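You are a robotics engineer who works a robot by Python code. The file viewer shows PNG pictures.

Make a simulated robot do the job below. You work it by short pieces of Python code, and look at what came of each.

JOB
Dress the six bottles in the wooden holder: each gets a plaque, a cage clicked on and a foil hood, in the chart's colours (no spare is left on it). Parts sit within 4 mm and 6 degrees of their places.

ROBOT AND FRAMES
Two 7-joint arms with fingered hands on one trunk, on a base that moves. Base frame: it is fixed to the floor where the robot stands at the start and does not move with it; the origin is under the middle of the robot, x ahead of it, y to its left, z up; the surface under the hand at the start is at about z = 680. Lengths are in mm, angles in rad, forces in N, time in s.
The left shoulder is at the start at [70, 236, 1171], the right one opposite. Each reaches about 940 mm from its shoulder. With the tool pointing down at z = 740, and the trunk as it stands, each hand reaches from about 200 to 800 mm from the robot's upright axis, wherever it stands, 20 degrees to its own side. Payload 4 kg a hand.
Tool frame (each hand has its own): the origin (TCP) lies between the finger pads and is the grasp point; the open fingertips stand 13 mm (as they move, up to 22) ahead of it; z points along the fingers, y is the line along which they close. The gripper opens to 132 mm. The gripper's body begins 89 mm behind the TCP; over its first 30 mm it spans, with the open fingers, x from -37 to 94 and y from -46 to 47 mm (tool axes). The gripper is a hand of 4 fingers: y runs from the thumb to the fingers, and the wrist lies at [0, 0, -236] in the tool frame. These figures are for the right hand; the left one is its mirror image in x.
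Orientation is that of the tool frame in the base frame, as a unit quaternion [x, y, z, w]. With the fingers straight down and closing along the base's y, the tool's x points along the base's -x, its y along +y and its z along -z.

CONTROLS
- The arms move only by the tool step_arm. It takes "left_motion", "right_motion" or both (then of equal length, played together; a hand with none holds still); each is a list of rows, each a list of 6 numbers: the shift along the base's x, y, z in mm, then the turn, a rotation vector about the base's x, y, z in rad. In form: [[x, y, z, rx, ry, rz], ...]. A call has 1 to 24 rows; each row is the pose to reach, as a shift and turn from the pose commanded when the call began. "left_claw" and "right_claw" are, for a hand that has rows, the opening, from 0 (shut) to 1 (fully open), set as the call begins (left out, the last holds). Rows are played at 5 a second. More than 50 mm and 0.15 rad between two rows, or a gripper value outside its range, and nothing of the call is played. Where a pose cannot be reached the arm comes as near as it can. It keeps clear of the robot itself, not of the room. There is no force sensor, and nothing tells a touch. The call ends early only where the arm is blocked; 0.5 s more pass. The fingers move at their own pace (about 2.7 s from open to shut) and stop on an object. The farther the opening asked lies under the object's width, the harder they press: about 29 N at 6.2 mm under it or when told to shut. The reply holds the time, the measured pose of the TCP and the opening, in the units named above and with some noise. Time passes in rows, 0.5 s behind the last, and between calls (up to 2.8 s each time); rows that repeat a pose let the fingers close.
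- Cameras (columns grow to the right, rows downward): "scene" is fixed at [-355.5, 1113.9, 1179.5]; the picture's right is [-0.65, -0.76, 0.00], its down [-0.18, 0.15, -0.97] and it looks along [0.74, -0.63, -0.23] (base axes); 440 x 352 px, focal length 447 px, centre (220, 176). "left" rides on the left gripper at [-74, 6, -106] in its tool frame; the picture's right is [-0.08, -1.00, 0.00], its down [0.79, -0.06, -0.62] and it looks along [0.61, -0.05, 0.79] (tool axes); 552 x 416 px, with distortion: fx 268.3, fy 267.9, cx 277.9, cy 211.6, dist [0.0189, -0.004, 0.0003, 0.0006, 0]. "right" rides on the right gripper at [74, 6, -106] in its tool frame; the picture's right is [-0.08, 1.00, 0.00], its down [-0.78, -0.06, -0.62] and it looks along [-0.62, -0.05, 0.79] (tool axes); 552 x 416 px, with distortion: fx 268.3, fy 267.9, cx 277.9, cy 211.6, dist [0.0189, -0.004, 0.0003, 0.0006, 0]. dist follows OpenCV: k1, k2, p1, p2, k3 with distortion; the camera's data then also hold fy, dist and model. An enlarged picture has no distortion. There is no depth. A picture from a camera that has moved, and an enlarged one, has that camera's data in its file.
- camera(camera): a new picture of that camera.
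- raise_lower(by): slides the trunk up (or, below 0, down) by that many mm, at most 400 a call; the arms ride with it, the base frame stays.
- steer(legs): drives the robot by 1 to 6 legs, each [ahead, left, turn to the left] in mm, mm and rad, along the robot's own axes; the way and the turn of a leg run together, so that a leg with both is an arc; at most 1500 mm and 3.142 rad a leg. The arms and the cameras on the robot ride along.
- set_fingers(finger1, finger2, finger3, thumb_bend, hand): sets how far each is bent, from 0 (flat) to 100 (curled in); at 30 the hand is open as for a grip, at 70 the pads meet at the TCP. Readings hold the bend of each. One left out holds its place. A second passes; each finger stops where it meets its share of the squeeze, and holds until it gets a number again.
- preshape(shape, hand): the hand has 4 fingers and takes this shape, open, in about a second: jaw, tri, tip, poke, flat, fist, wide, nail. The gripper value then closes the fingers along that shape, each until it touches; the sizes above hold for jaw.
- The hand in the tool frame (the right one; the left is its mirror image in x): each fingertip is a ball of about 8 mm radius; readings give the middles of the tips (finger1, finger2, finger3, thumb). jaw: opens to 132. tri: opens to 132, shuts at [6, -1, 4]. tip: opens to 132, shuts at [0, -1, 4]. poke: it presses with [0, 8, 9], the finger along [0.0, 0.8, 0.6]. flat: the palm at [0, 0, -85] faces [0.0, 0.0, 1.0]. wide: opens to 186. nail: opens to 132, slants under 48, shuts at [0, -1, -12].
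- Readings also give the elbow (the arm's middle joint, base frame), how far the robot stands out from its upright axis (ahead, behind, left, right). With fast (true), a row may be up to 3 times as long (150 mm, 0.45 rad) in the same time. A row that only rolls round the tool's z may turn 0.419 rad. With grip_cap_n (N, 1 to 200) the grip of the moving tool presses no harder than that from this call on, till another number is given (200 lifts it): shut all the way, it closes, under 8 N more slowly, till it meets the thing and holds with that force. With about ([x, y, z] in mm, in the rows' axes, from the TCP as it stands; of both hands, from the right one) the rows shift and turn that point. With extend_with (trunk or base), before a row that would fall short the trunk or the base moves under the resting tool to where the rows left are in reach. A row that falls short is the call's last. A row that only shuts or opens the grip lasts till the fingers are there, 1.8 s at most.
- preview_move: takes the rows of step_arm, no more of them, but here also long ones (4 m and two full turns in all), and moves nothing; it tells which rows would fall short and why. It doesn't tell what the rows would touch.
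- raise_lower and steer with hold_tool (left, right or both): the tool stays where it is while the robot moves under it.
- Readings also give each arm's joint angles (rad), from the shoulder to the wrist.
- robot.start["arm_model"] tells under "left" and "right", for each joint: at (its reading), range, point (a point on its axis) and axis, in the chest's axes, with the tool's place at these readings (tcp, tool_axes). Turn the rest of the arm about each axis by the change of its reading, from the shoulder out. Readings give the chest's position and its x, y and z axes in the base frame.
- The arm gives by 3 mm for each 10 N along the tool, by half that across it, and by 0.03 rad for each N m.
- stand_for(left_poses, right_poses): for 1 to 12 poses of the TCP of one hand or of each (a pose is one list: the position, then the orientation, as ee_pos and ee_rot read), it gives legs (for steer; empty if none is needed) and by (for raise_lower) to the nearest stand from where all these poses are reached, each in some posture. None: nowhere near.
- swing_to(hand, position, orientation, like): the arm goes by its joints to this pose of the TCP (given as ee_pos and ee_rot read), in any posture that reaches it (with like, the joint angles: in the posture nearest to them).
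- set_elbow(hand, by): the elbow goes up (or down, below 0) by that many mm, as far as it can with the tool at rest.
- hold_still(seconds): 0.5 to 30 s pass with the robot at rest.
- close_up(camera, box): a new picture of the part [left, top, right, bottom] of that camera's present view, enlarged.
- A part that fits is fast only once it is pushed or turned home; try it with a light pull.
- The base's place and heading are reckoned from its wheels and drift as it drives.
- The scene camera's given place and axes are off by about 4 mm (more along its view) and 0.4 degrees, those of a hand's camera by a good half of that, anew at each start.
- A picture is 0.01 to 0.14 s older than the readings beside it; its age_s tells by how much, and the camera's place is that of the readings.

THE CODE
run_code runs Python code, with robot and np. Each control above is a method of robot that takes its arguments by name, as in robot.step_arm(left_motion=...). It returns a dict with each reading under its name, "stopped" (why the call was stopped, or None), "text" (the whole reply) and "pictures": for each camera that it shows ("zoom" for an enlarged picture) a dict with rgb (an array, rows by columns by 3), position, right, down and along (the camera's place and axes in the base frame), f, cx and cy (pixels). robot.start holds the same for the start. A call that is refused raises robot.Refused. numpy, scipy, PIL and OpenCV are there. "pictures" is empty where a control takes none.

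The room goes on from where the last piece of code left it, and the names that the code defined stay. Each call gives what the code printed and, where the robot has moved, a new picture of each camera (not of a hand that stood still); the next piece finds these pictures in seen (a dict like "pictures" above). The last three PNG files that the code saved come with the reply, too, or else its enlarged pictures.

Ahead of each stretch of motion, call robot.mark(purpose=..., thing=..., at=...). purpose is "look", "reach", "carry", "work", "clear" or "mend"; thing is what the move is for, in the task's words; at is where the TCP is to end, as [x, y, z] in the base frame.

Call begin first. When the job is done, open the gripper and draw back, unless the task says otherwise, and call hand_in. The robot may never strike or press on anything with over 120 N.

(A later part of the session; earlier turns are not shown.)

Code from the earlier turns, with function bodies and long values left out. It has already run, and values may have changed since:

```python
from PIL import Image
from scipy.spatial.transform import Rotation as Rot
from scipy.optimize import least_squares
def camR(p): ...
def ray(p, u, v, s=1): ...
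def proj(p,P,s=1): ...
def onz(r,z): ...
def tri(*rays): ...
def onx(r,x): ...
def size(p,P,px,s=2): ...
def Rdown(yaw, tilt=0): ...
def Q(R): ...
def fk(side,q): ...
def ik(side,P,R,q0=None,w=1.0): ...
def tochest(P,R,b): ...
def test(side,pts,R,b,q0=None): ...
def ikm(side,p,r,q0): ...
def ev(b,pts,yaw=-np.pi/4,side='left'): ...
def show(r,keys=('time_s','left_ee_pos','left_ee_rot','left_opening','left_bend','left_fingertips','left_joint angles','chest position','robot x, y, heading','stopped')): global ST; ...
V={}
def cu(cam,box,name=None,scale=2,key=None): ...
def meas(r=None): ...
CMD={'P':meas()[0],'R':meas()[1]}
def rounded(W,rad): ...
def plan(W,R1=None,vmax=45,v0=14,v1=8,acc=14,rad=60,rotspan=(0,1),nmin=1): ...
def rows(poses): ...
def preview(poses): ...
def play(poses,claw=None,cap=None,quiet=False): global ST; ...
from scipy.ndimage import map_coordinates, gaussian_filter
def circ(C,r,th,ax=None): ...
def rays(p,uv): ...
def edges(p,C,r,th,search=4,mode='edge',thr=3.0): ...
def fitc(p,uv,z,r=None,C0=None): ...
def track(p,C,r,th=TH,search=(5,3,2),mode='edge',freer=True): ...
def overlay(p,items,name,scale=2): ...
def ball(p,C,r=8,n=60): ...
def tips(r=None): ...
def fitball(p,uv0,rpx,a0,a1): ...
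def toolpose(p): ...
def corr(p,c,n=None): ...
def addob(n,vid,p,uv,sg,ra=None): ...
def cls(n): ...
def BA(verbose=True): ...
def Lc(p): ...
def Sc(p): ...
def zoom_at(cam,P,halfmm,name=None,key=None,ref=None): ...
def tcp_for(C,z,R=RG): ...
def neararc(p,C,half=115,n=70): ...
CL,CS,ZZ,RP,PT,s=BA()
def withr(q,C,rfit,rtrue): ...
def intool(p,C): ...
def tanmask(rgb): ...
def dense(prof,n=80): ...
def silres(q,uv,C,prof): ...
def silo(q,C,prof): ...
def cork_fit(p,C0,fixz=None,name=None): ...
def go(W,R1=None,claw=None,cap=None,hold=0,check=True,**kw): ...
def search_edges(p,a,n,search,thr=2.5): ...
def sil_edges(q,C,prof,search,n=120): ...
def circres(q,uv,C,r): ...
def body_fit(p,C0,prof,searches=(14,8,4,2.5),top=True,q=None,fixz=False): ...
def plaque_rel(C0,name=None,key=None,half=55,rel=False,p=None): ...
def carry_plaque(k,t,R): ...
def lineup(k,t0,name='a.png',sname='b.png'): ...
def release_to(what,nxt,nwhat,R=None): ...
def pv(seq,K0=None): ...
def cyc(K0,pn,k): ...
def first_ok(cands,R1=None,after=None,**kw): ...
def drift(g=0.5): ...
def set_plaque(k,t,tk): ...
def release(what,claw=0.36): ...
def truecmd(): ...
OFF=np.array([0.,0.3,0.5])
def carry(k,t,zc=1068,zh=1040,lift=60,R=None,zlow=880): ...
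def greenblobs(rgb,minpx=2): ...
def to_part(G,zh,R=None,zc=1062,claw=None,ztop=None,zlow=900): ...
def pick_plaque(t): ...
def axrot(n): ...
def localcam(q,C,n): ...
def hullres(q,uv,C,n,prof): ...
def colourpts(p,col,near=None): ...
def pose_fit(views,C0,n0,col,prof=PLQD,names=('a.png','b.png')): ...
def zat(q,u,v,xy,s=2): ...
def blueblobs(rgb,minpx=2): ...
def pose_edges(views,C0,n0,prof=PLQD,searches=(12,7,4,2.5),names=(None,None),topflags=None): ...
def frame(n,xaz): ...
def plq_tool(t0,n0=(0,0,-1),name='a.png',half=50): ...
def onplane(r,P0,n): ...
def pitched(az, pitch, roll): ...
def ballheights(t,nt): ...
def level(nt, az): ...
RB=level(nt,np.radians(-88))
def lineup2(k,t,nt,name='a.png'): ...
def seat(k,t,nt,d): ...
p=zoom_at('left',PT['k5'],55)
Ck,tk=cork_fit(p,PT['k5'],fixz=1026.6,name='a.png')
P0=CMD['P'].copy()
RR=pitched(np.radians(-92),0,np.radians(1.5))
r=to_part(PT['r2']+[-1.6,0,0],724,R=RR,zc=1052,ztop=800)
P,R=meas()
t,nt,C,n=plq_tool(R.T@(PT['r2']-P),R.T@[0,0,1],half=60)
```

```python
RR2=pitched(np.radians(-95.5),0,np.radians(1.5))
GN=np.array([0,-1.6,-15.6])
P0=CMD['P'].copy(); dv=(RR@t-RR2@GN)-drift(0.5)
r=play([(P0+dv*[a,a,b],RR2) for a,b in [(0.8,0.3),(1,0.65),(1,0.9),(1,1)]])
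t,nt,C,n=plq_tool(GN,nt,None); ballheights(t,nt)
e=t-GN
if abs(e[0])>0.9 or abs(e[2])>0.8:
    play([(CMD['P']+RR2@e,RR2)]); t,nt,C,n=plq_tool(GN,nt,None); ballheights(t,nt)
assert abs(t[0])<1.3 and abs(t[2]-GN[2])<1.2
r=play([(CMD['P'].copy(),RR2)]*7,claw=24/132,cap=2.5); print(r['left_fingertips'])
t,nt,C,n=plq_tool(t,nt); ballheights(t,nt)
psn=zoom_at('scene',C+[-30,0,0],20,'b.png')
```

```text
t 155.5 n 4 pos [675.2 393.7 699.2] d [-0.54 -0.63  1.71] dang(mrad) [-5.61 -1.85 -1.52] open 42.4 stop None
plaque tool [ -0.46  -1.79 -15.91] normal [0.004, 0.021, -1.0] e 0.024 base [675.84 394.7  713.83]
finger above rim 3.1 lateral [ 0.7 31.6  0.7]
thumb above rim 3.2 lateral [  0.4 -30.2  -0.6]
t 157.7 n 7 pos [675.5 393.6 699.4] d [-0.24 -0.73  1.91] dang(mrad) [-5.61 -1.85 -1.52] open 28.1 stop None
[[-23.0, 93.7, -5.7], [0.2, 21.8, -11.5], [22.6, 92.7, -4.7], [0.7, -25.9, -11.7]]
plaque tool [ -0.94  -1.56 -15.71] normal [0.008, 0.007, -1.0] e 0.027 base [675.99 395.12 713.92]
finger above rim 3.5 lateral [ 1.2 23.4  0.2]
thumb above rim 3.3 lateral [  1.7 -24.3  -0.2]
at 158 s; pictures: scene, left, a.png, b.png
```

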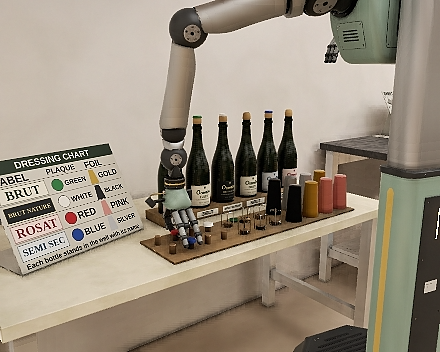

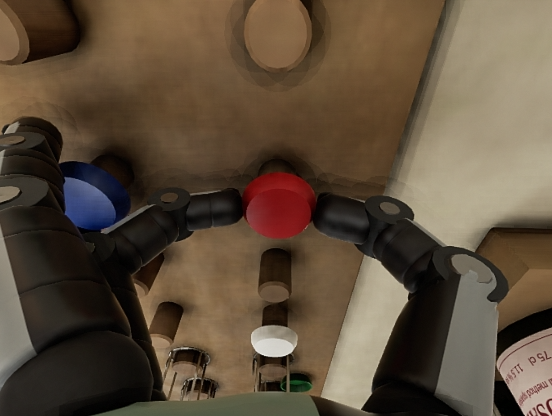

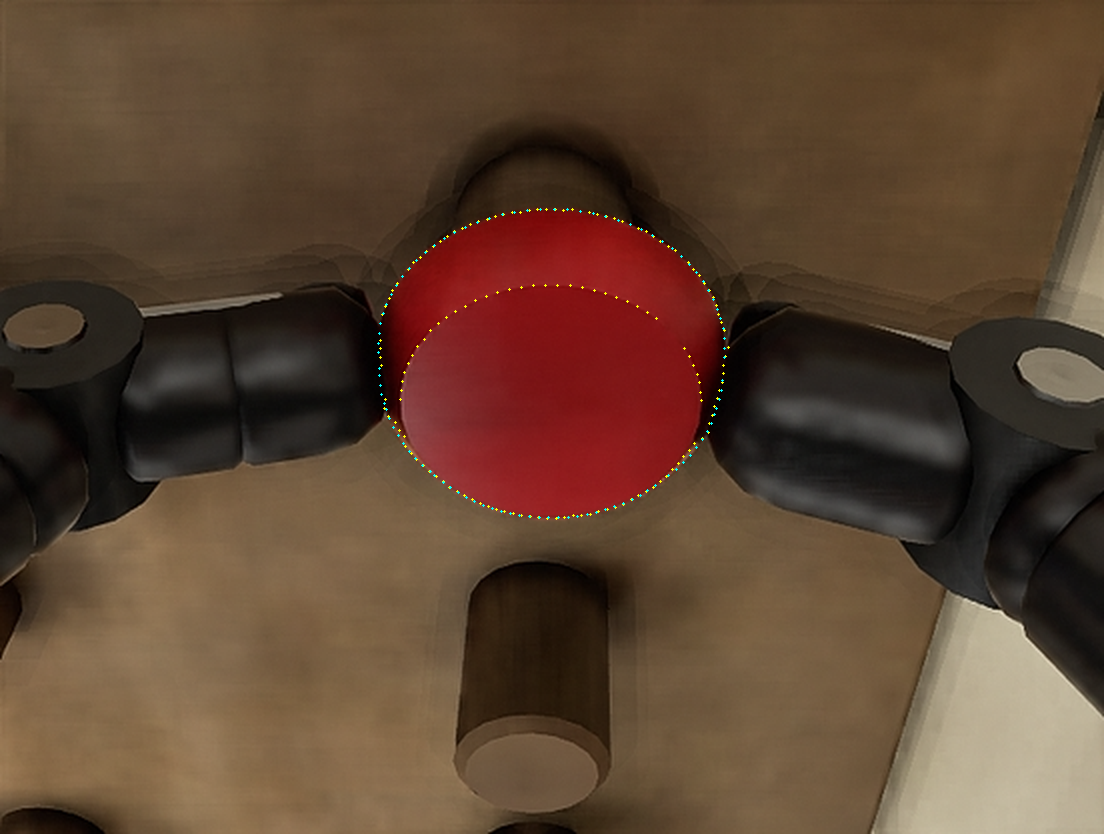

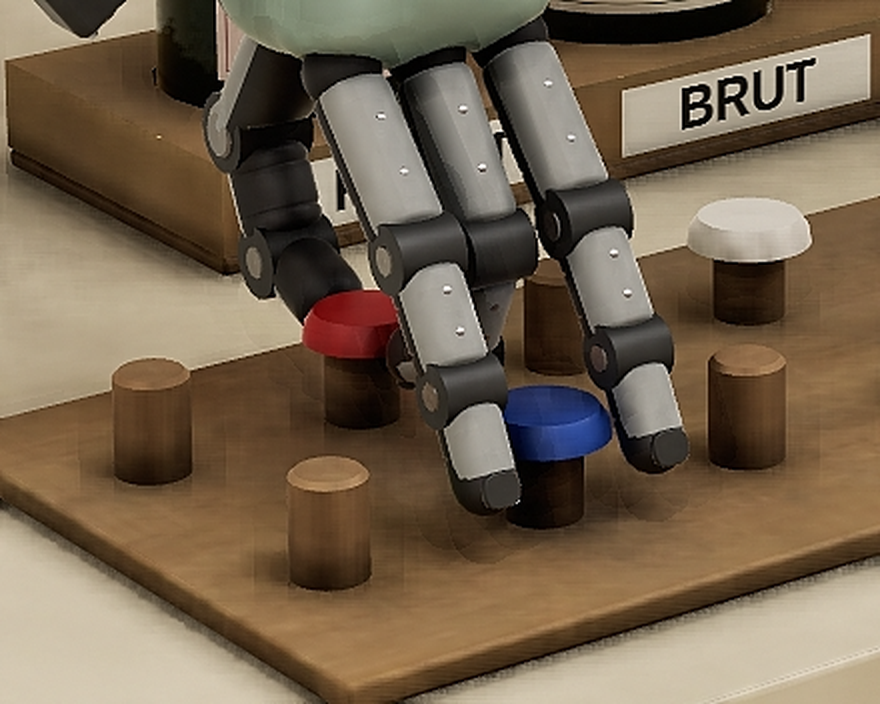

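```python
robot.mark(purpose='carry',thing='red plaque onto the cork of the right ROSAT bottle',at=[*PT['k6'][:2],1013])
P0=CMD['P'].copy()
r=play([(P0+[0,0,z],RR2) for z in (4,12,24,38,52)])
t1,nt,C,n=plq_tool(t,nt,'c.png'); ballheights(t1,nt)
assert np.linalg.norm(t1-t)<1.2 and nt[2]<-0.995
t=t1; RB=level(nt,np.radians(-88)); K=PT['k6']; h=(K-RB@t-OFF)
for W in ([[676,370,790],[690,90,880],[725,-215,1050],[h[0],h[1],1054],[h[0],h[1],h[2]+15]],[[676,370,790],[680,40,870],[725,-240,1050],[h[0],h[1],1054],[h[0],h[1],h[2]+15]]):
    ps=plan(W,RB,rad=[30,120,80,22],v0=14,acc=7,v1=4,vmax=40); tx=preview(ps); print(len(ps),tx[:120])
    if tx.startswith('every'): break
assert tx.startswith('every')
print(len(ps))
```

```text
t 159.3 n 5 pos [678.  396.  749.9] d [2.26 1.67 0.41] dang(mrad) [-5.61 -1.85 -1.52] open 28.2 stop None
plaque tool [ -0.81  -1.56 -15.39] normal [0.002, 0.007, -1.0] e 0.029 base [678.63 396.02 766.46]
finger above rim 3.8 lateral [ 1.  23.4  0.2]
thumb above rim 3.7 lateral [  1.5 -24.3  -0.2]
25 every row is in reach
left fingertips at the last pose, as now bent (base frame): [[741.0, -249.0, 1031.0], [814.0, -269
25
at 159 s; pictures: scene, left, c.png
```

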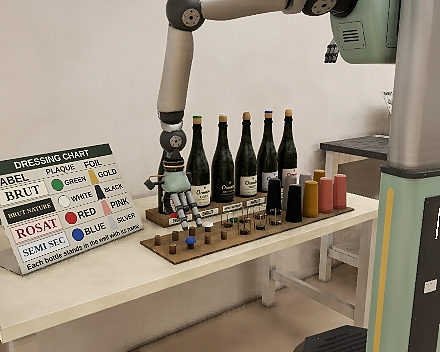

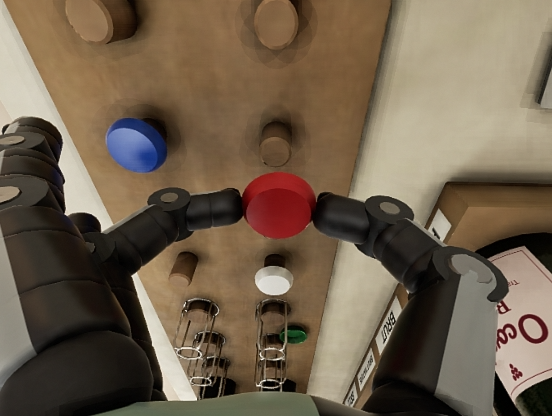

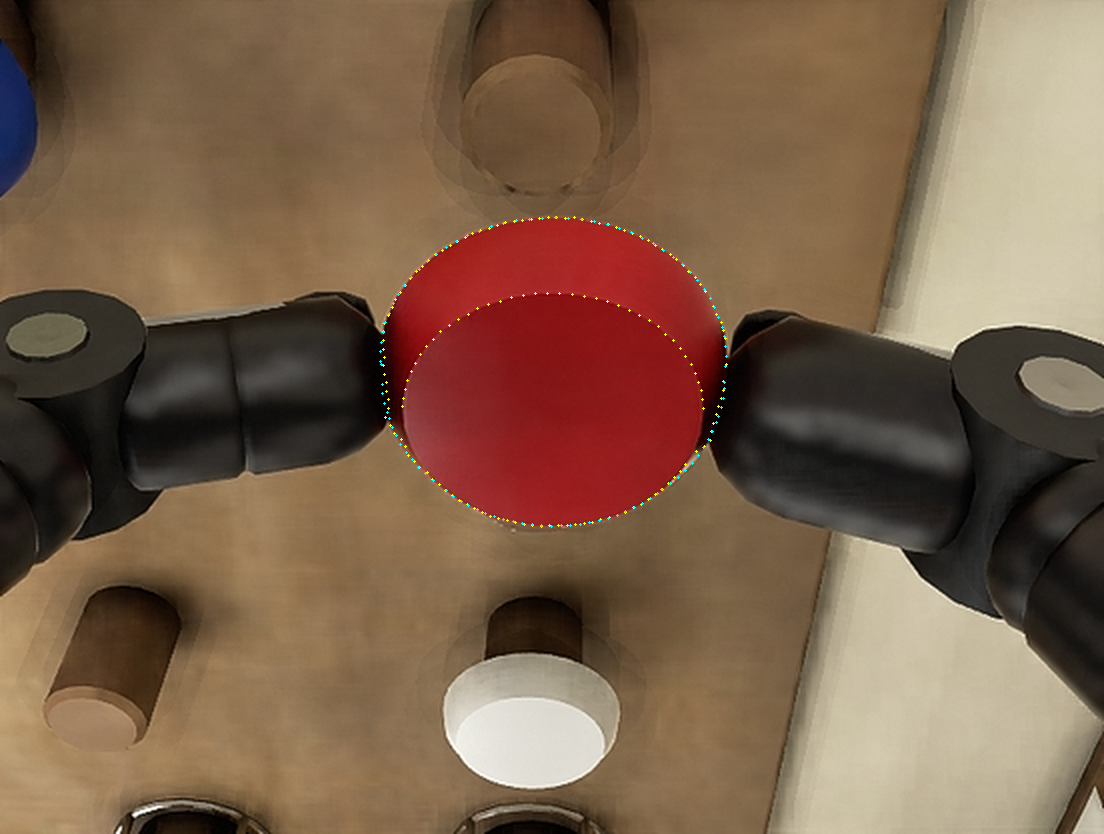

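```python
ps=plan(W,RB,rad=[30,120,80,22],v0=14,acc=8,v1=4,vmax=42); tx=preview(ps); print(len(ps),tx[:60]); assert tx.startswith('every') and len(ps)<=24
r=play(ps); print(r['left_fingertips'],r['left_joint angles'])
t,nt,d,Ck=lineup2('k6',t,nt)
psn=zoom_at('scene',PT['k6']+[0,0,15],20,'b.png')
```

```text
24 every row is in reach
left fingertips at the last pose, as n
t 165.0 n 24 pos [ 834.3 -269.7 1025.6] d [-0.47 -1.29 -0.53] dang(mrad) [-3.1  -0.87 -0.95] open 28.1 stop None
[[-23.0, 93.7, -5.7], [0.2, 21.8, -11.5], [22.6, 92.7, -4.7], [0.7, -25.9, -11.7]] [1.728, -0.049, -2.012, 1.211, -1.192, 0.304, -0.009]
plaque tool [ -0.7   -1.74 -15.3 ] normal [0.003, 0.004, -1.0] e 0.030 base [ 837.07 -269.54 1041.5 ]
cork [ 838.88 -269.1  1027.11] tool [-1.15 -3.62 -0.91] n 235 e 0.07
cork - plaque (base) [  1.8    0.44 -14.39] n [0. 0. 1.]
at 165 s; pictures: scene, left, a.png, b.png
```

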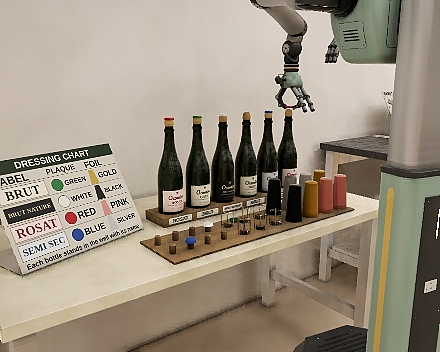

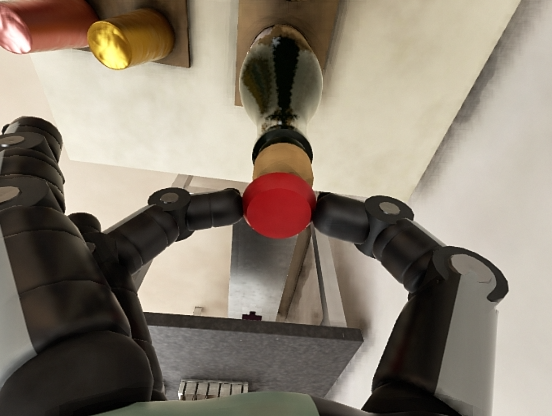

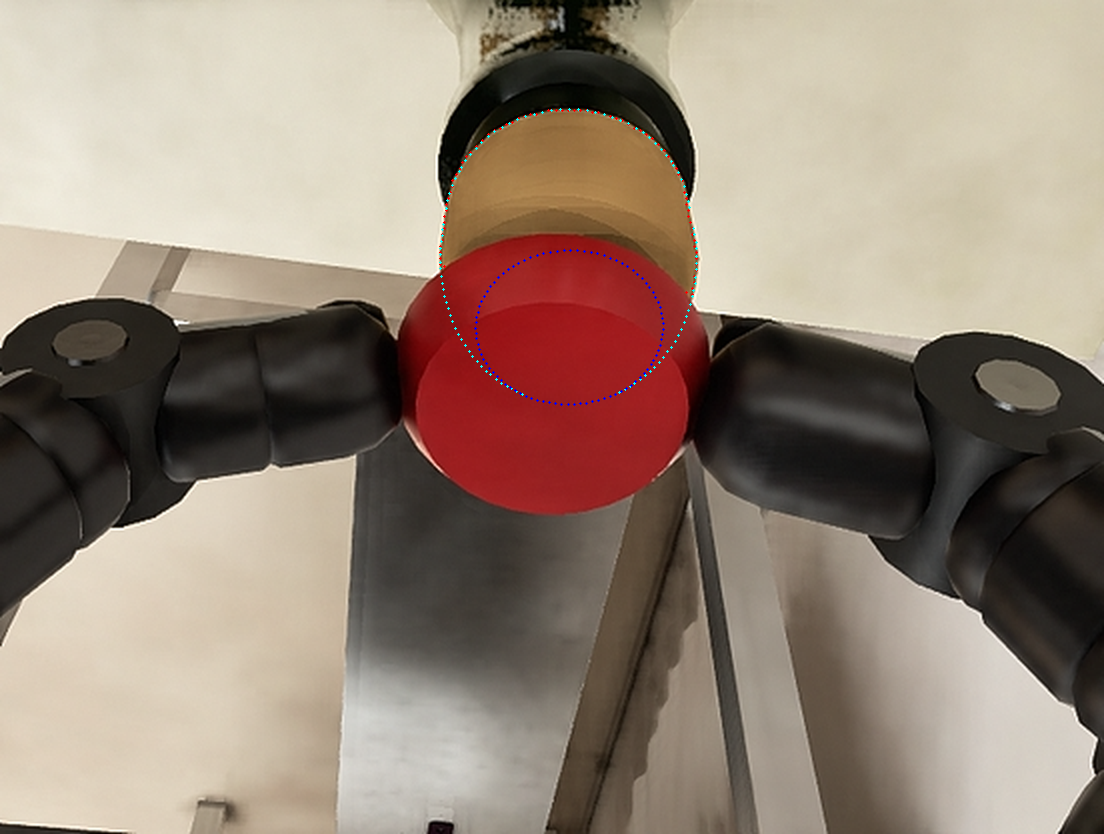

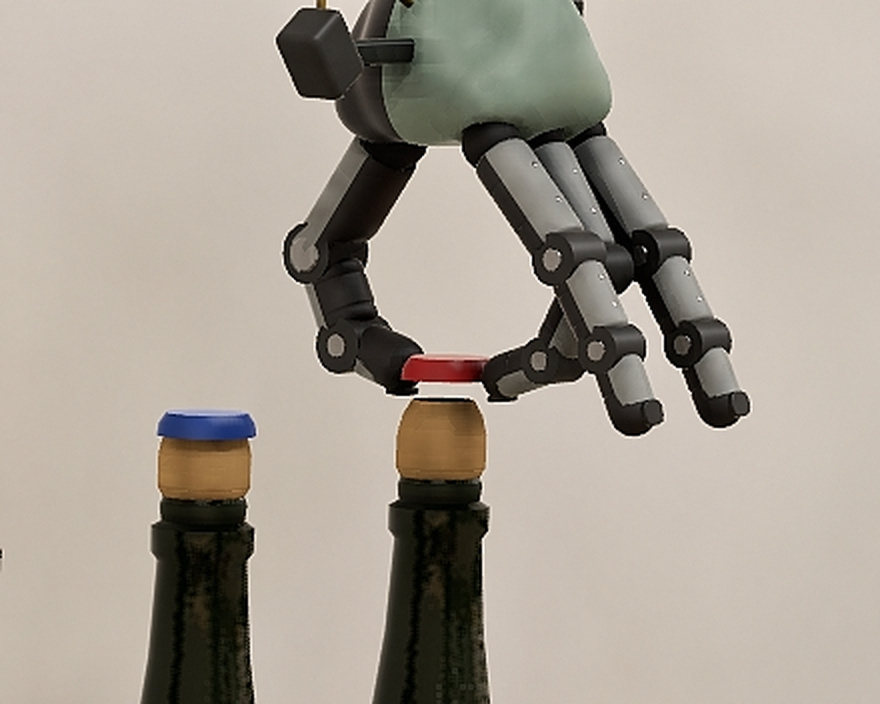

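```python
Ck2=seat('k6',t,nt,d+[0,0,-0.5]); PT['k6']=np.r_[(Ck[:2]+Ck2[:2])/2,1027]
P0=CMD['P'].copy(); robot.mark(purpose='clear',thing='red plaque on the right ROSAT bottle',at=[P0[0],P0[1],1056])
r=play([(P0,RB)],claw=44/132,cap=8); print(r['left_fingertips'])
psn=zoom_at('scene',PT['k6']+[0,0,15],20,'b.png')
Image.fromarray(V['L8cages']['rgb']).resize((1104,834),Image.LANCZOS).save('c.png')
```

```text
t 166.2 n 4 pos [ 837.1 -269.5 1012.4] d [ 0.77 -0.74 -0.22] dang(mrad) [ 1.12  0.62 -0.97] open 28.1 stop None
plaque tool [ -0.68  -1.73 -15.25] normal [0.003, 0.005, -1.0] e 0.037 base [ 837.74 -268.48 1028.62]
cork [ 837.55 -268.58 1026.45] tool [ -0.59  -1.56 -13.08] n 196 e 0.06
cork - plaque (base) [-0.19 -0.1  -2.17] n [ 0. -0.  1.]
t 168.1 n 1 pos [ 836.7 -269.7 1012.4] d [ 0.37 -0.94 -0.22] dang(mrad) [ 1.12  0.62 -0.97] open 42.0 stop None
[[-22.9, 98.0, -7.9], [0.0, 30.1, -9.9], [23.0, 97.9, -7.6], [-0.3, -31.8, -13.4]]
at 168 s; pictures: scene, left, a.png, b.png, c.png
```

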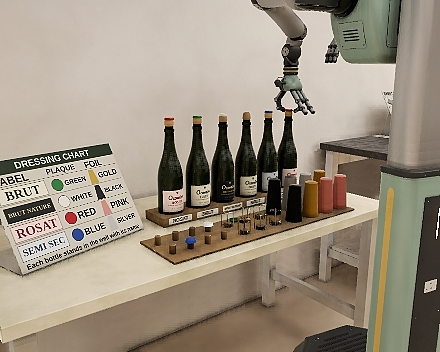

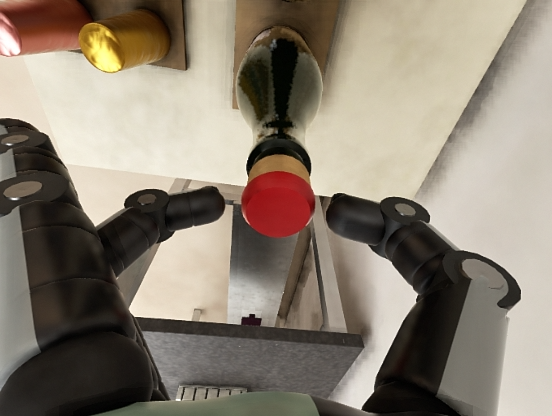

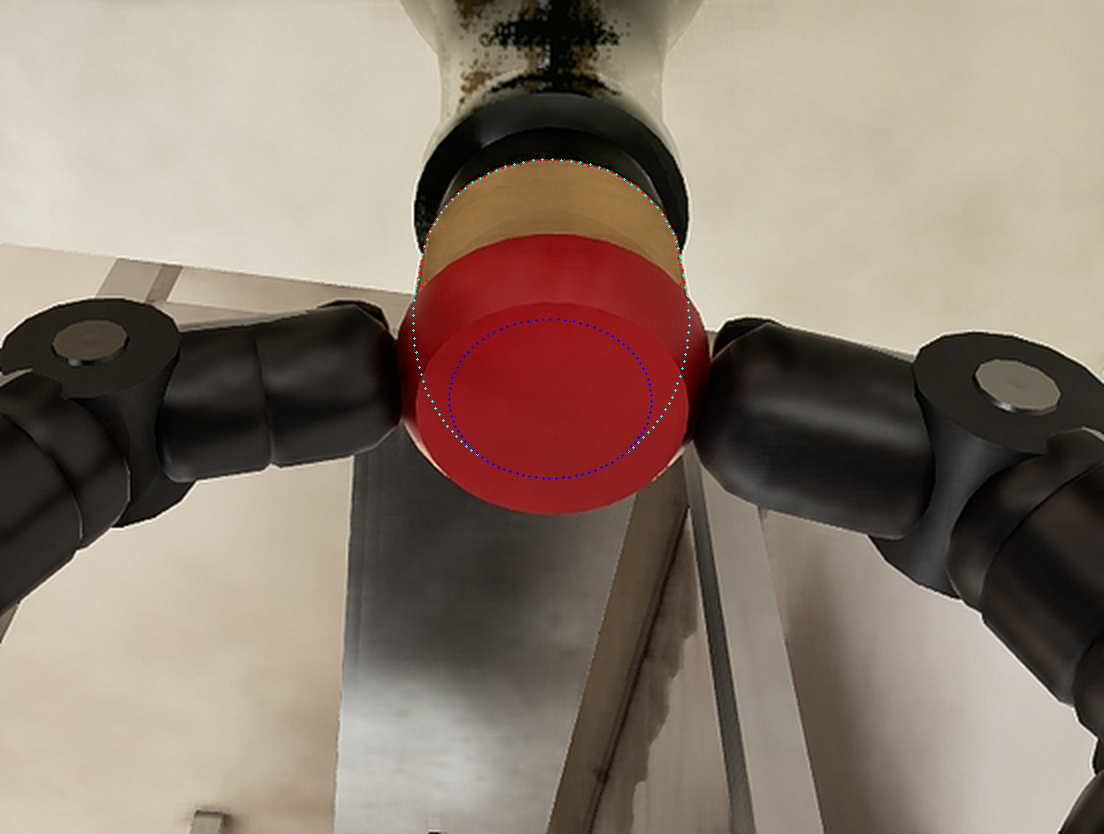

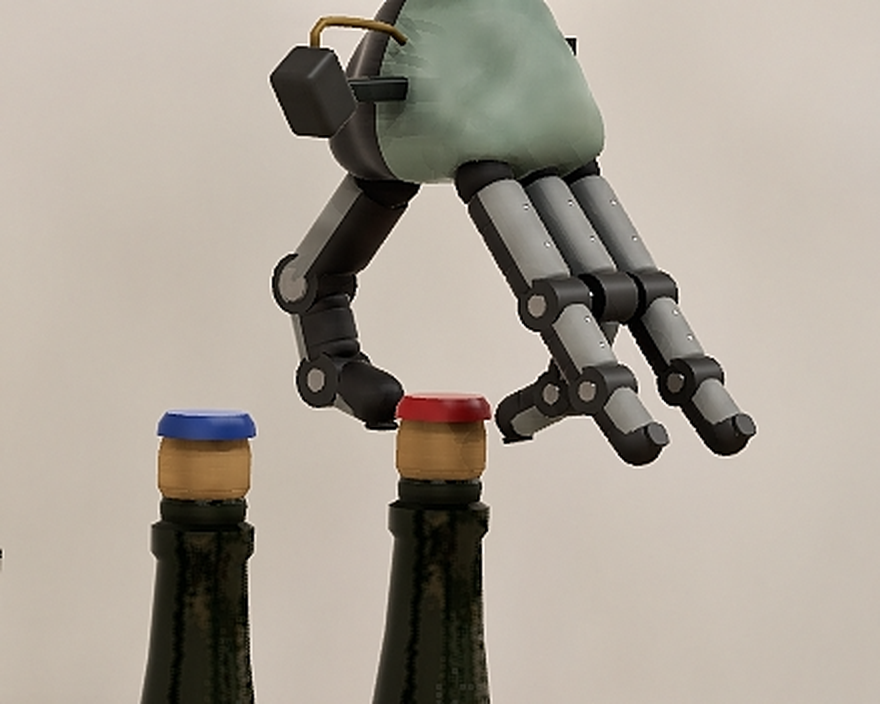

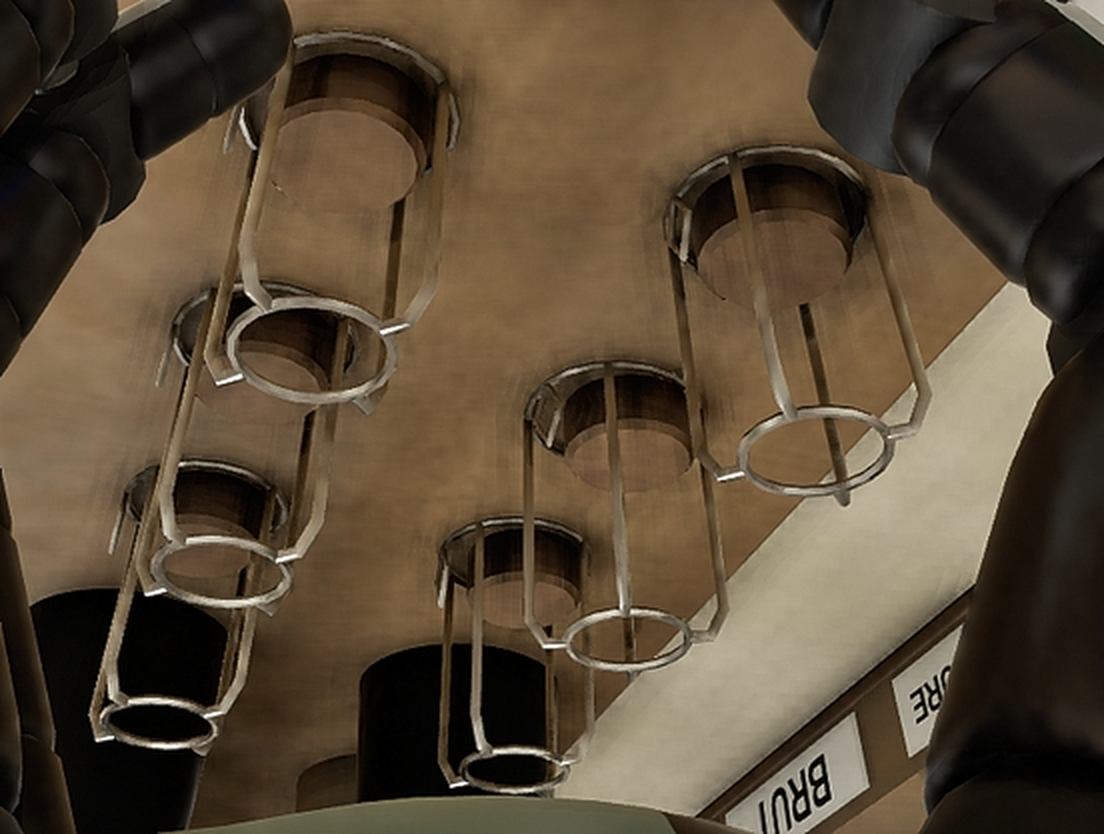

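```python
DIM=np.array([11.6,18.9,47.8,19.0,6.0])  # top ring r, bottom ring r, height, leg r, shoulder drop
def cage_pts(dim=None,nr=48,nl=10):
    rt,rb,h,rl,sd=DIM if dim is None else dim
    th=np.linspace(0,2*np.pi,nr,endpoint=False); c,s=np.cos(th),np.sin(th)
    P=[np.stack([rt*c,rt*s,0*c],1),np.stack([rb*c,rb*s,0*c-h],1)]; T=[np.stack([-s,c,0*c],1)]*2
    for a in np.arange(4)*np.pi/2:
        z=-np.linspace(sd+3,h-3,nl); P.append(np.stack([rl*np.cos(a)+0*z,rl*np.sin(a)+0*z,z],1)); T.append(np.tile([0,0,1.],(nl,1)))
    return np.concatenate(P),np.concatenate(T)
def ridge(q,a,n,search,w):
    im=q.setdefault('_f',gaussian_filter(q['rgb'].astype(float),(0.7,0.7,0))); H,W=im.shape[:2]
    out=np.full((len(a),2),np.nan); sc=np.zeros(len(a))
    for i,(ai,ni,wi) in enumerate(zip(a,n,w)):
        s=np.arange(-search-2*wi,search+2*wi+.01,0.25); pts=ai+s[:,None]*ni
        if pts.min()<1 or pts[:,0].max()>W-1 or pts[:,1].max()>H-1: continue
        v=np.stack([map_coordinates(im[...,c],[pts[:,1]-.5,pts[:,0]-.5],order=1) for c in range(3)],1)
        g=np.linalg.norm(np.gradient(v,0.25,axis=0),axis=1); g=gaussian_filter(g,2); k=max(1,int(round(wi/0.25)))
        m=np.abs(s)<=search; idx=np.where(m)[0]; resp=np.sqrt(g[idx-k]*g[idx+k]); j=int(np.argmax(resp))
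        if resp[j]>1.5 and 0<j<len(idx)-1: out[i]=pts[idx[j]]; sc[i]=resp[j]
    return out,sc
def cage_fit(views,C0,Rc0,free=(1,1,1,1,1,1),searches=(12,7,4,2.5),names=(),fitdim=False,wire=0.8):
    C=np.array(C0,float); Rc=np.array(Rc0); dim=DIM.copy(); fr=np.array(free,bool)
    for sr in searches:
        D=[]
        for q in views:
            P,T=cage_pts(dim); Pw=C+P@Rc.T; a=proj(q,Pw); t=proj(q,Pw+0.1*T@Rc.T)-a
            n=np.stack([t[:,1],-t[:,0]],1); n/=np.linalg.norm(n,axis=1)[:,None]
            sc=q['f']/((Pw-q['position'])@q['along']); u,w=ridge(q,a,n,sr,wire*sc); ok=~np.isnan(u[:,0]); D.append((u[ok],n[ok],ok,sc[ok]))
        def un(x):
            y=np.zeros(6); y[fr]=x[:fr.sum()]; d=dim.copy()
            if fitdim: d[:4]=x[fr.sum():]
            return C+y[:3],Rot.from_rotvec(np.r_[y[3:5],0]/25).as_matrix()@Rc@Rot.from_rotvec([0,0,y[5]/19]).as_matrix(),d
        def f(x):
            c,R,d=un(x); P,_=cage_pts(d)
            return np.concatenate([((proj(q,c+P[ok]@R.T)-u)*n).sum(1)/sc for q,(u,n,ok,sc) in zip(views,D)])
        s=least_squares(f,np.r_[np.zeros(fr.sum()),dim[:4] if fitdim else []],loss='cauchy',f_scale=max(sr/25,0.15)); C,Rc,dim=un(s.x)
    for q,d,nm in zip(views,D,names):
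        if nm: overlay(q,[(d[0],(255,255,0)),(proj(q,C+cage_pts(dim,96,20)[0]@Rc.T),(0,255,255))],nm)
    return C,Rc,dim,float(np.median(abs(s.fun))),int((abs(s.fun)<0.25).sum())
def Rz(a): return Rot.from_rotvec([0,0,a]).as_matrix()
CG={}
for n,y0 in [('cF1',-47),('cF2',-47),('cF3',-47),('cB1',-47),('cB2',-69),('cB3',-47)]:
    C,Rc,dim,e,k=cage_fit([Lc(V['L1b'])],np.r_[PT[n][:2],735.5],Rz(np.radians(y0)),free=(1,1,0,0,0,1),searches=(5,3,2),fitdim=True)
    CG[n]=(C,np.degrees(np.arctan2(Rc[1,0],Rc[0,0]))); print(n,C,round(CG[n][1],1),dim,round(e,2),k)
for n,nm in (('cF1','a.png'),('cB1','b.png')):
    C,Rc,dim,e,k=cage_fit([Lc(V['L8cages'])],CG[n][0],Rz(np.radians(CG[n][1])),free=(1,1,0,0,0,1),fitdim=True,names=(nm,))
    print(n,C,np.degrees(np.arctan2(Rc[1,0],Rc[0,0])),dim,e,k)
```

```text
cF1 [588.34 202.33 735.5 ] -47.2 [11.48 18.47 47.33 18.65  6.  ] 0.08 106
cF2 [585.85 134.12 735.5 ] -47.4 [11.44 18.47 47.26 18.64  6.  ] 0.09 114
cF3 [583.33  65.96 735.5 ] -47.2 [11.46 18.46 47.38 18.63  6.  ] 0.06 121
cB1 [668.55 199.28 735.5 ] -47.2 [11.48 18.49 46.98 18.62  6.  ] 0.09 109
cB2 [662.92 130.24 735.5 ] -67.5 [11.45 18.45 47.22 18.73  6.  ] 0.06 108
cB3 [661.18  63.28 735.5 ] -45.7 [11.43 18.45 47.33 18.63  6.  ] 0.07 114
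cF1 [589.36 199.8  735.5 ] -47.14143940614494 [11.44 18.44 48.59 19.03  6.  ] 0.07281821498684131 87
cB1 [669.79 196.97 735.5 ] -47.29629144126266 [11.37 18.93 47.36 18.64  6.  ] 0.14879738783744212 81
at 168 s; pictures: a.png, b.png
```

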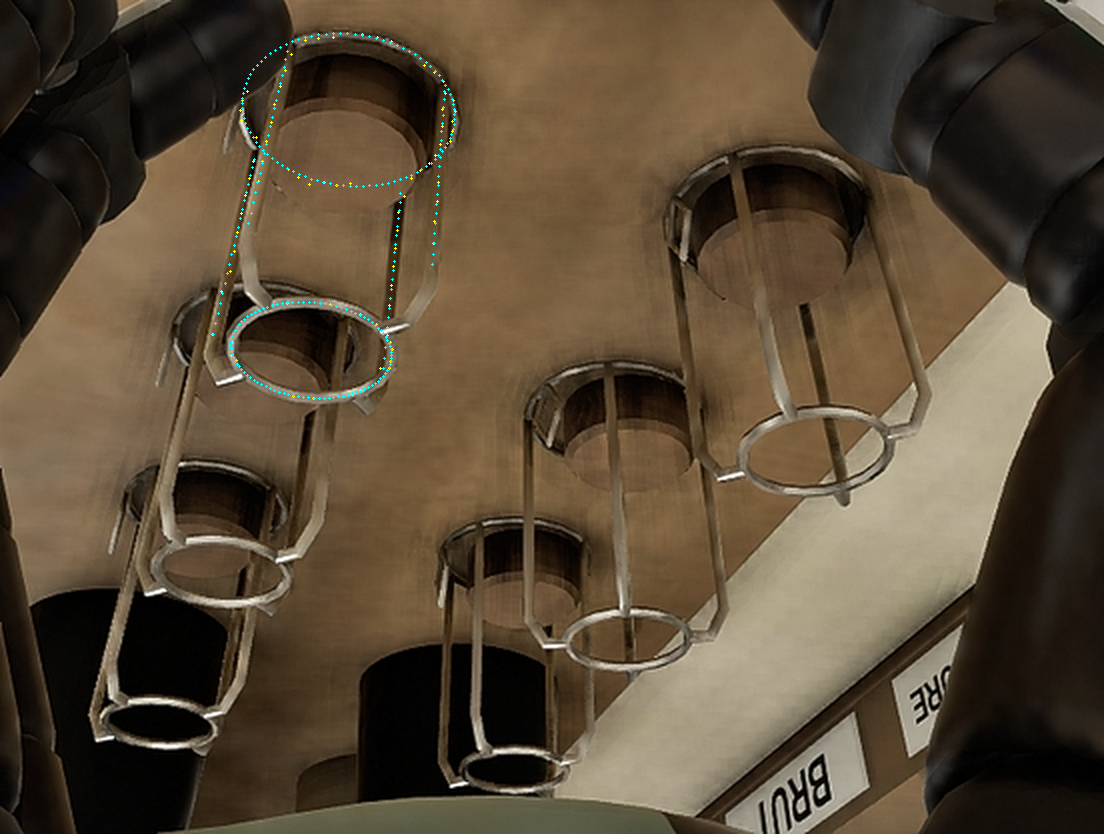

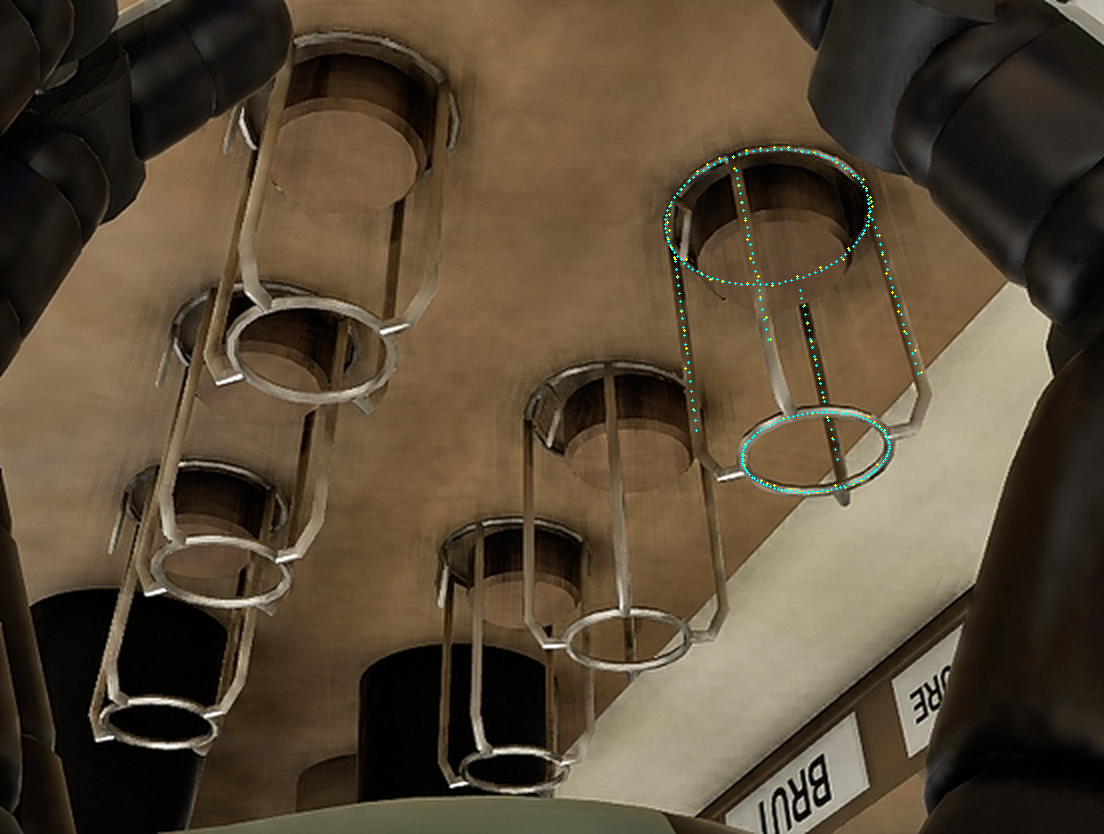

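```python
import inspect
p=robot.camera(camera='scene')['pictures']['scene']; V['Snow']=p
Image.fromarray(p['rgb']).resize((1100,880),Image.LANCZOS).save('a.png')
z=zoom_at('scene',[640,130,720],130,'b.png',ref=p)
Image.fromarray(V['Lgreen1']['rgb']).resize((1104,832),Image.LANCZOS).save('c.png')
```

```text
at 168 s; pictures: a.png, b.png, c.png
```

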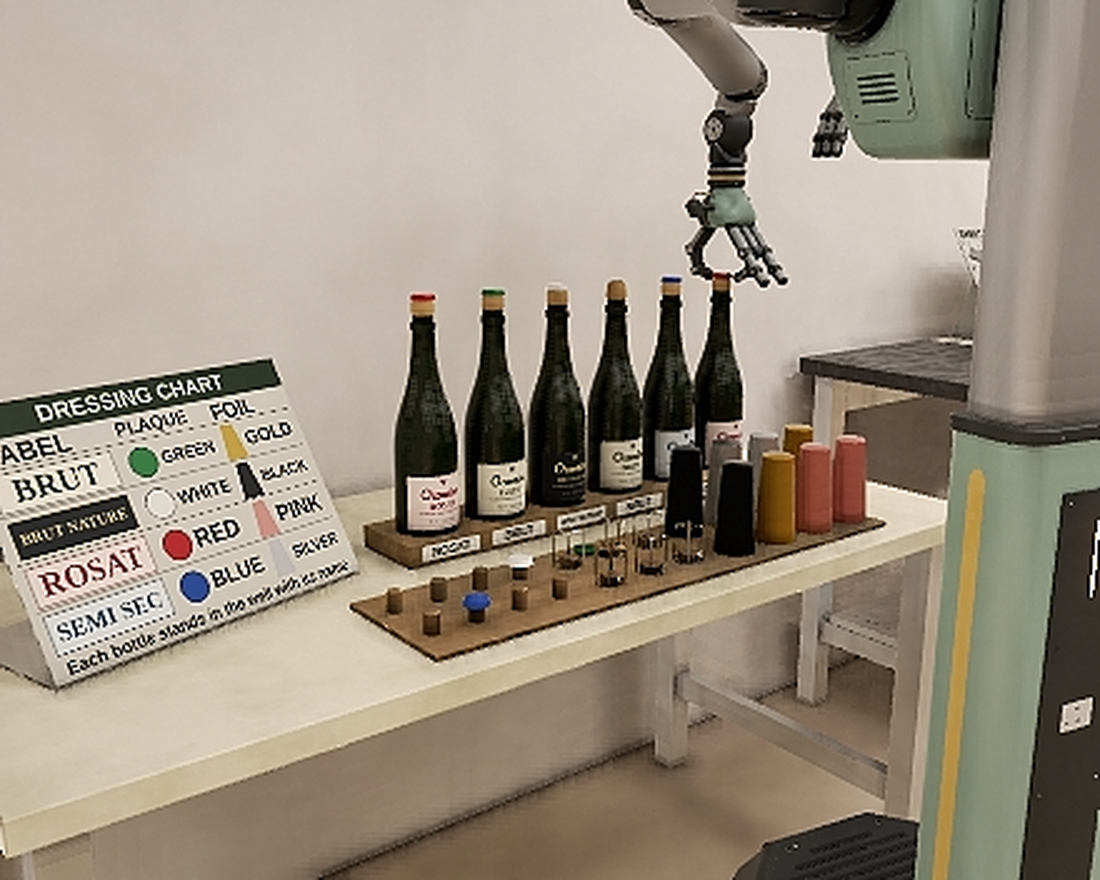

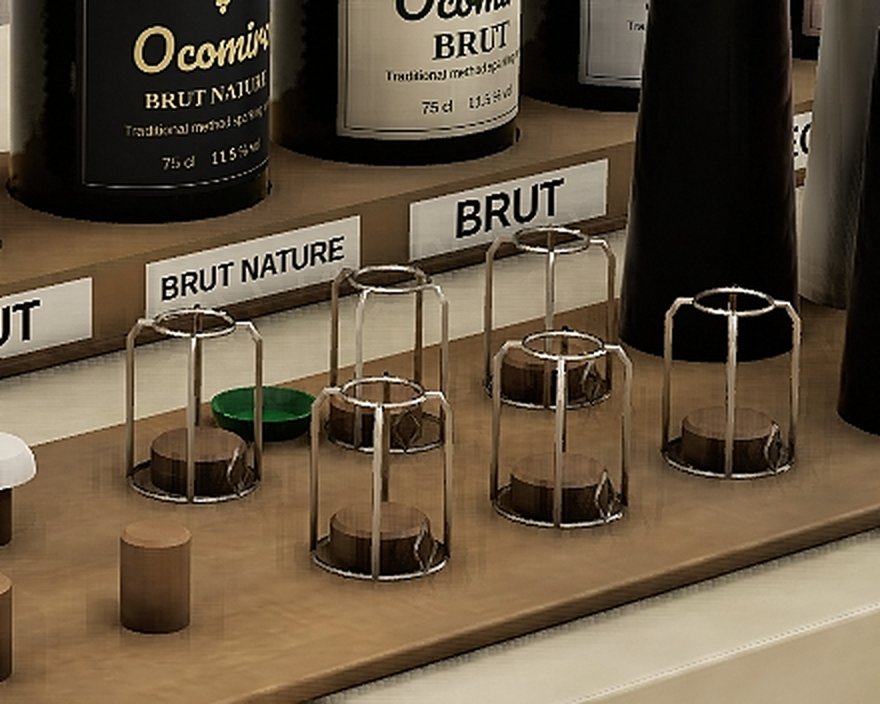

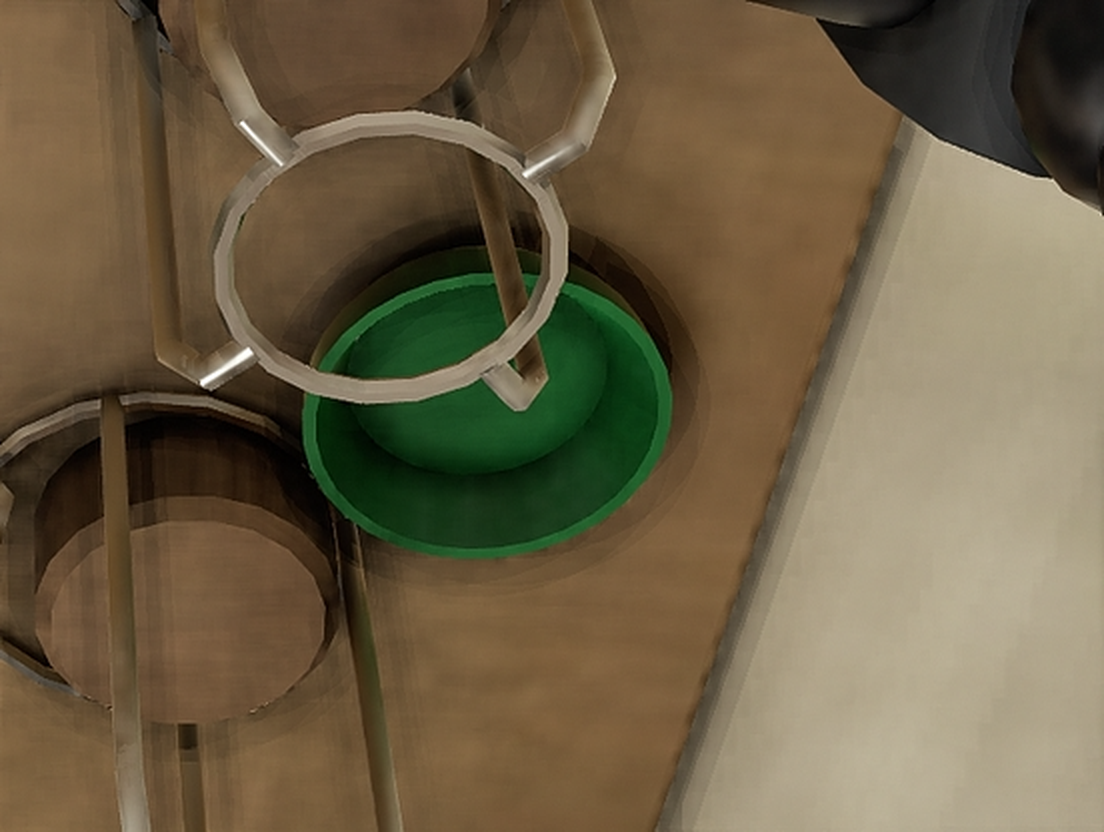

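```python
DIM=np.array([11.45,18.46,47.4,18.65,6.0])
CG['cF1']=(np.array([588.8,201,735.5]),-47.2); CG['cF2']=(np.array([586,133.5,735.5]),-47.3); CG['cF3']=(np.array([583.5,65.5,735.5]),-47.2)
CG['cB1']=(np.array([669,198,735.5]),-47.2); CG['cB2']=(np.array([663,130,735.5]),-67.5); CG['cB3']=(np.array([661.5,63,735.5]),-46.5)
RC=Rdown(np.radians(-137))
def pv(ps): return robot.preview_move(left_motion=rows(ps))['text']
for up in (0,60):
  print('--- up',up)
  for c,k in zip(['cF1','cF2','cF3','cB1','cB2','cB3'],['k1','k2','k3','k5','k6','k4']):
    C=CG[c][0]; K=PT[k]; dz=np.array([0,0,-up])
    ps=[(np.array([730,-200,1075.])+dz,CMD['R']),(np.r_[C[:2],850]+dz,RC),(np.r_[C[:2],722]+dz,RC),(np.r_[C[:2],800]+dz,RC),(np.r_[(C[0]+K[0]-112)/2,(C[1]+K[1])/2,900]+dz,RC),(np.r_[K[0]-112,K[1],1085]+dz,RC),(np.r_[K[:2],1085]+dz,RC),(np.r_[K[:2],1005]+dz,RC)]
    print(c,k,pv(ps)[:230])
```

```text
--- up 0
cF1 k1 every row is in reach
left fingertips at the last pose, as now bent (base frame): [[808.0, 378.0, 1013.0], [838.0, 312.0, 1015.0], [775.0, 346.0, 1013.0], [880.0, 267.0, 1018.0]]
cF2 k2 every row is in reach
left fingertips at the last pose, as now bent (base frame): [[804.0, 266.0, 1013.0], [833.0, 201.0, 1015.0], [770.0, 235.0, 1013.0], [876.0, 155.0, 1018.0]]
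cF3 k3 every row is in reach
left fingertips at the last pose, as now bent (base frame): [[799.0, 154.0, 1013.0], [828.0, 89.0, 1015.0], [765.0, 123.0, 1013.0], [871.0, 43.0, 1018.0]]
cB1 k5 every row is in reach
left fingertips at the last pose, as now bent (base frame): [[791.0, -68.0, 1013.0], [820.0, -134.0, 1015.0], [757.0, -100.0, 1013.0], [863.0, -179.0, 1018.0]]
cB2 k6 every row is in reach
left fingertips at the last pose, as now bent (base frame): [[788.0, -181.0, 1013.0], [818.0, -247.0, 1015.0], [754.0, -213.0, 1013.0], [860.0, -292.0, 1018.0]]
cB3 k4 every row is in reach
left fingertips at the last pose, as now bent (base frame): [[795.0, 43.0, 1013.0], [825.0, -23.0, 1015.0], [762.0, 11.0, 1013.0], [867.0, -68.0, 1018.0]]
--- up 60
cF1 k1 every row is in reach
left fingertips at the last pose, as now bent (base frame): [[808.0, 378.0, 953.0], [838.0, 312.0, 955.0], [775.0, 346.0, 953.0], [880.0, 267.0, 958.0]]
cF2 k2 every row is in reach
left fingertips at the last pose, as now bent (base frame): [[804.0, 266.0, 953.0], [833.0, 201.0, 955.0], [770.0, 235.0, 953.0], [876.0, 155.0, 958.0]]
cF3 k3 every row is in reach
left fingertips at the last pose, as now bent (base frame): [[799.0, 154.0, 953.0], [828.0, 89.0, 955.0], [765.0, 123.0, 953.0], [871.0, 43.0, 958.0]]
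cB1 k5 every row is in reach
left fingertips at the last pose, as now bent (base frame): [[791.0, -68.0, 953.0], [820.0, -134.0, 955.0], [757.0, -100.0, 953.0], [863.0, -179.0, 958.0]]
cB2 k6 every row is in reach
left fingertips at the last pose, as now bent (base frame): [[788.0, -181.0, 953.0], [818.0, -247.0, 955.0], [754.0, -213.0, 953.0], [860.0, -292.0, 958.0]]
cB3 k4 every row is in reach
left fingertips at the last pose, as now bent (base frame): [[795.0, 43.0, 953.0], [825.0, -23.0, 955.0], [762.0, 11.0, 953.0], [867.0, -68.0, 958.0]]
at 168 s; pictures: scene
```

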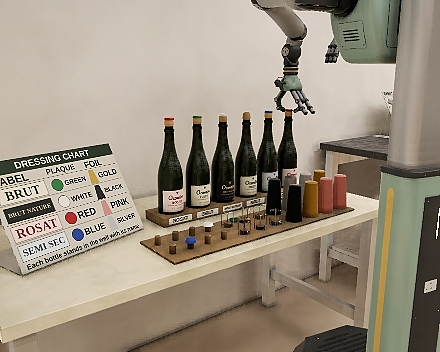

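```python
robot.mark(purpose='clear',thing='red plaque on the right ROSAT bottle',at=[836,-269,1072])
r=robot.raise_lower(by=60); show(r)
CMD['P']=truecmd(); print(CMD['P'], meas()[0])
print(Rot.from_matrix(meas()[1]@CMD['R'].T).as_rotvec()*1000)
```

```text
time_s 169.4
left_ee_pos [837.1, -270.4, 1071.3]
left_ee_rot [0.719, -0.695, -0.002, 0.004]
left_opening 42.0
left_bend [3.0, 61.0, 5.0, 42.0]
left_fingertips [[-23.6, 100.0, -9.7], [0.0, 30.1, -9.9], [23.0, 97.9, -7.6], [-0.3, -31.8, -13.4]]
left_joint angles [1.721, -0.066, -2.053, 1.19, -1.157, 0.319, -0.003]
chest position [293.6, -95.4, 1444.6]
robot x, y, heading [287.7, -91.8, -0.249]
stopped None
[ 836.34 -269.42 1072.28] [ 837.1 -270.4 1071.3]
[-0.32  2.01 -0.97]
at 169 s; pictures: scene, right, left
```

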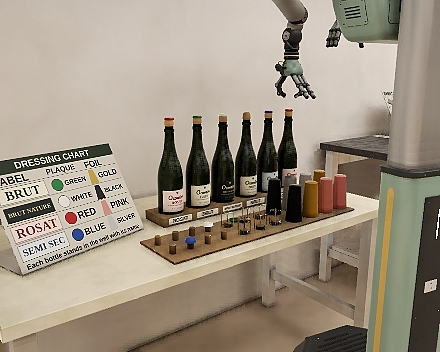

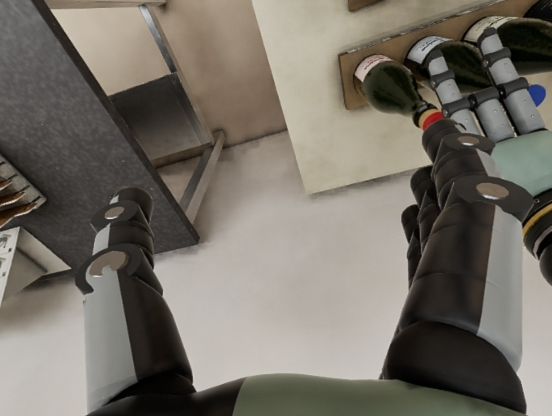

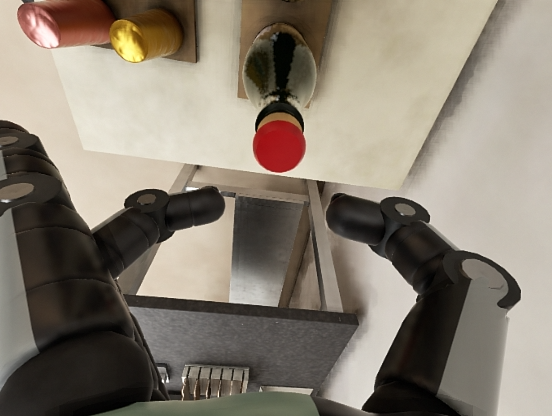

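```python
C=CG['cF1'][0]
robot.mark(purpose='reach',thing='cage for the left ROSAT bottle',at=[float(C[0]),float(C[1]),719])
r=robot.preshape(shape='jaw',hand='left'); ST=r
P0=CMD['P'].copy(); g=C[:2]-OFF[:2]
c=[([[P0[0]-115,P0[1]+60,1070],[640,60,930],[*g,830],[*g,762]],[70,140,50])]
ps=first_ok(c,RC,v0=14,v1=6,vmax=44,rotspan=(0.1,0.8))
print(len(ps))
r=play(ps,claw=56/132,cap=8); show(r)
p=zoom_at('left',C-[0,0,22],48,None,'Lc1')
res=cage_fit([Lc(p)],C,Rz(np.radians(CG['cF1'][1])),free=(1,1,0,0,0,1),names=['a.png']); print(res[0],np.degrees(np.arctan2(res[1][1,0],res[1][0,0])),res[3:])
print('tool',intool(p,res[0]),toolpose(p)[0])
```

```text
19
t 175.1 n 19 pos [586.7 201.4 762.4] d [-2.1  0.7  0.4] dang(mrad) [-0.73  1.86 -1.36] open 55.7 stop None
time_s 175.1
left_ee_pos [586.7, 201.4, 762.4]
left_ee_rot [-0.366, 0.931, 0.0, -0.001]
left_opening 55.7
left_bend [53.0, 53.0, 53.0, 53.0]
left_fingertips [[-22.8, 35.8, 4.7], [-0.6, 37.2, 5.4], [23.3, 36.3, 5.2], [0.3, -38.5, 3.5]]
left_joint angles [0.829, 1.098, -2.136, 1.813, -0.356, -0.541, -1.7]
chest position [292.5, -91.5, 1443.8]
robot x, y, heading [287.7, -91.8, -0.249]
stopped None
[587.85 199.29 735.5 ] -47.64663142897659 (0.07435475977099407, 116)
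tool [-0.55 -1.5  27.64] [586.48 200.04 763.14]
at 175 s; pictures: scene, left, a.png
```

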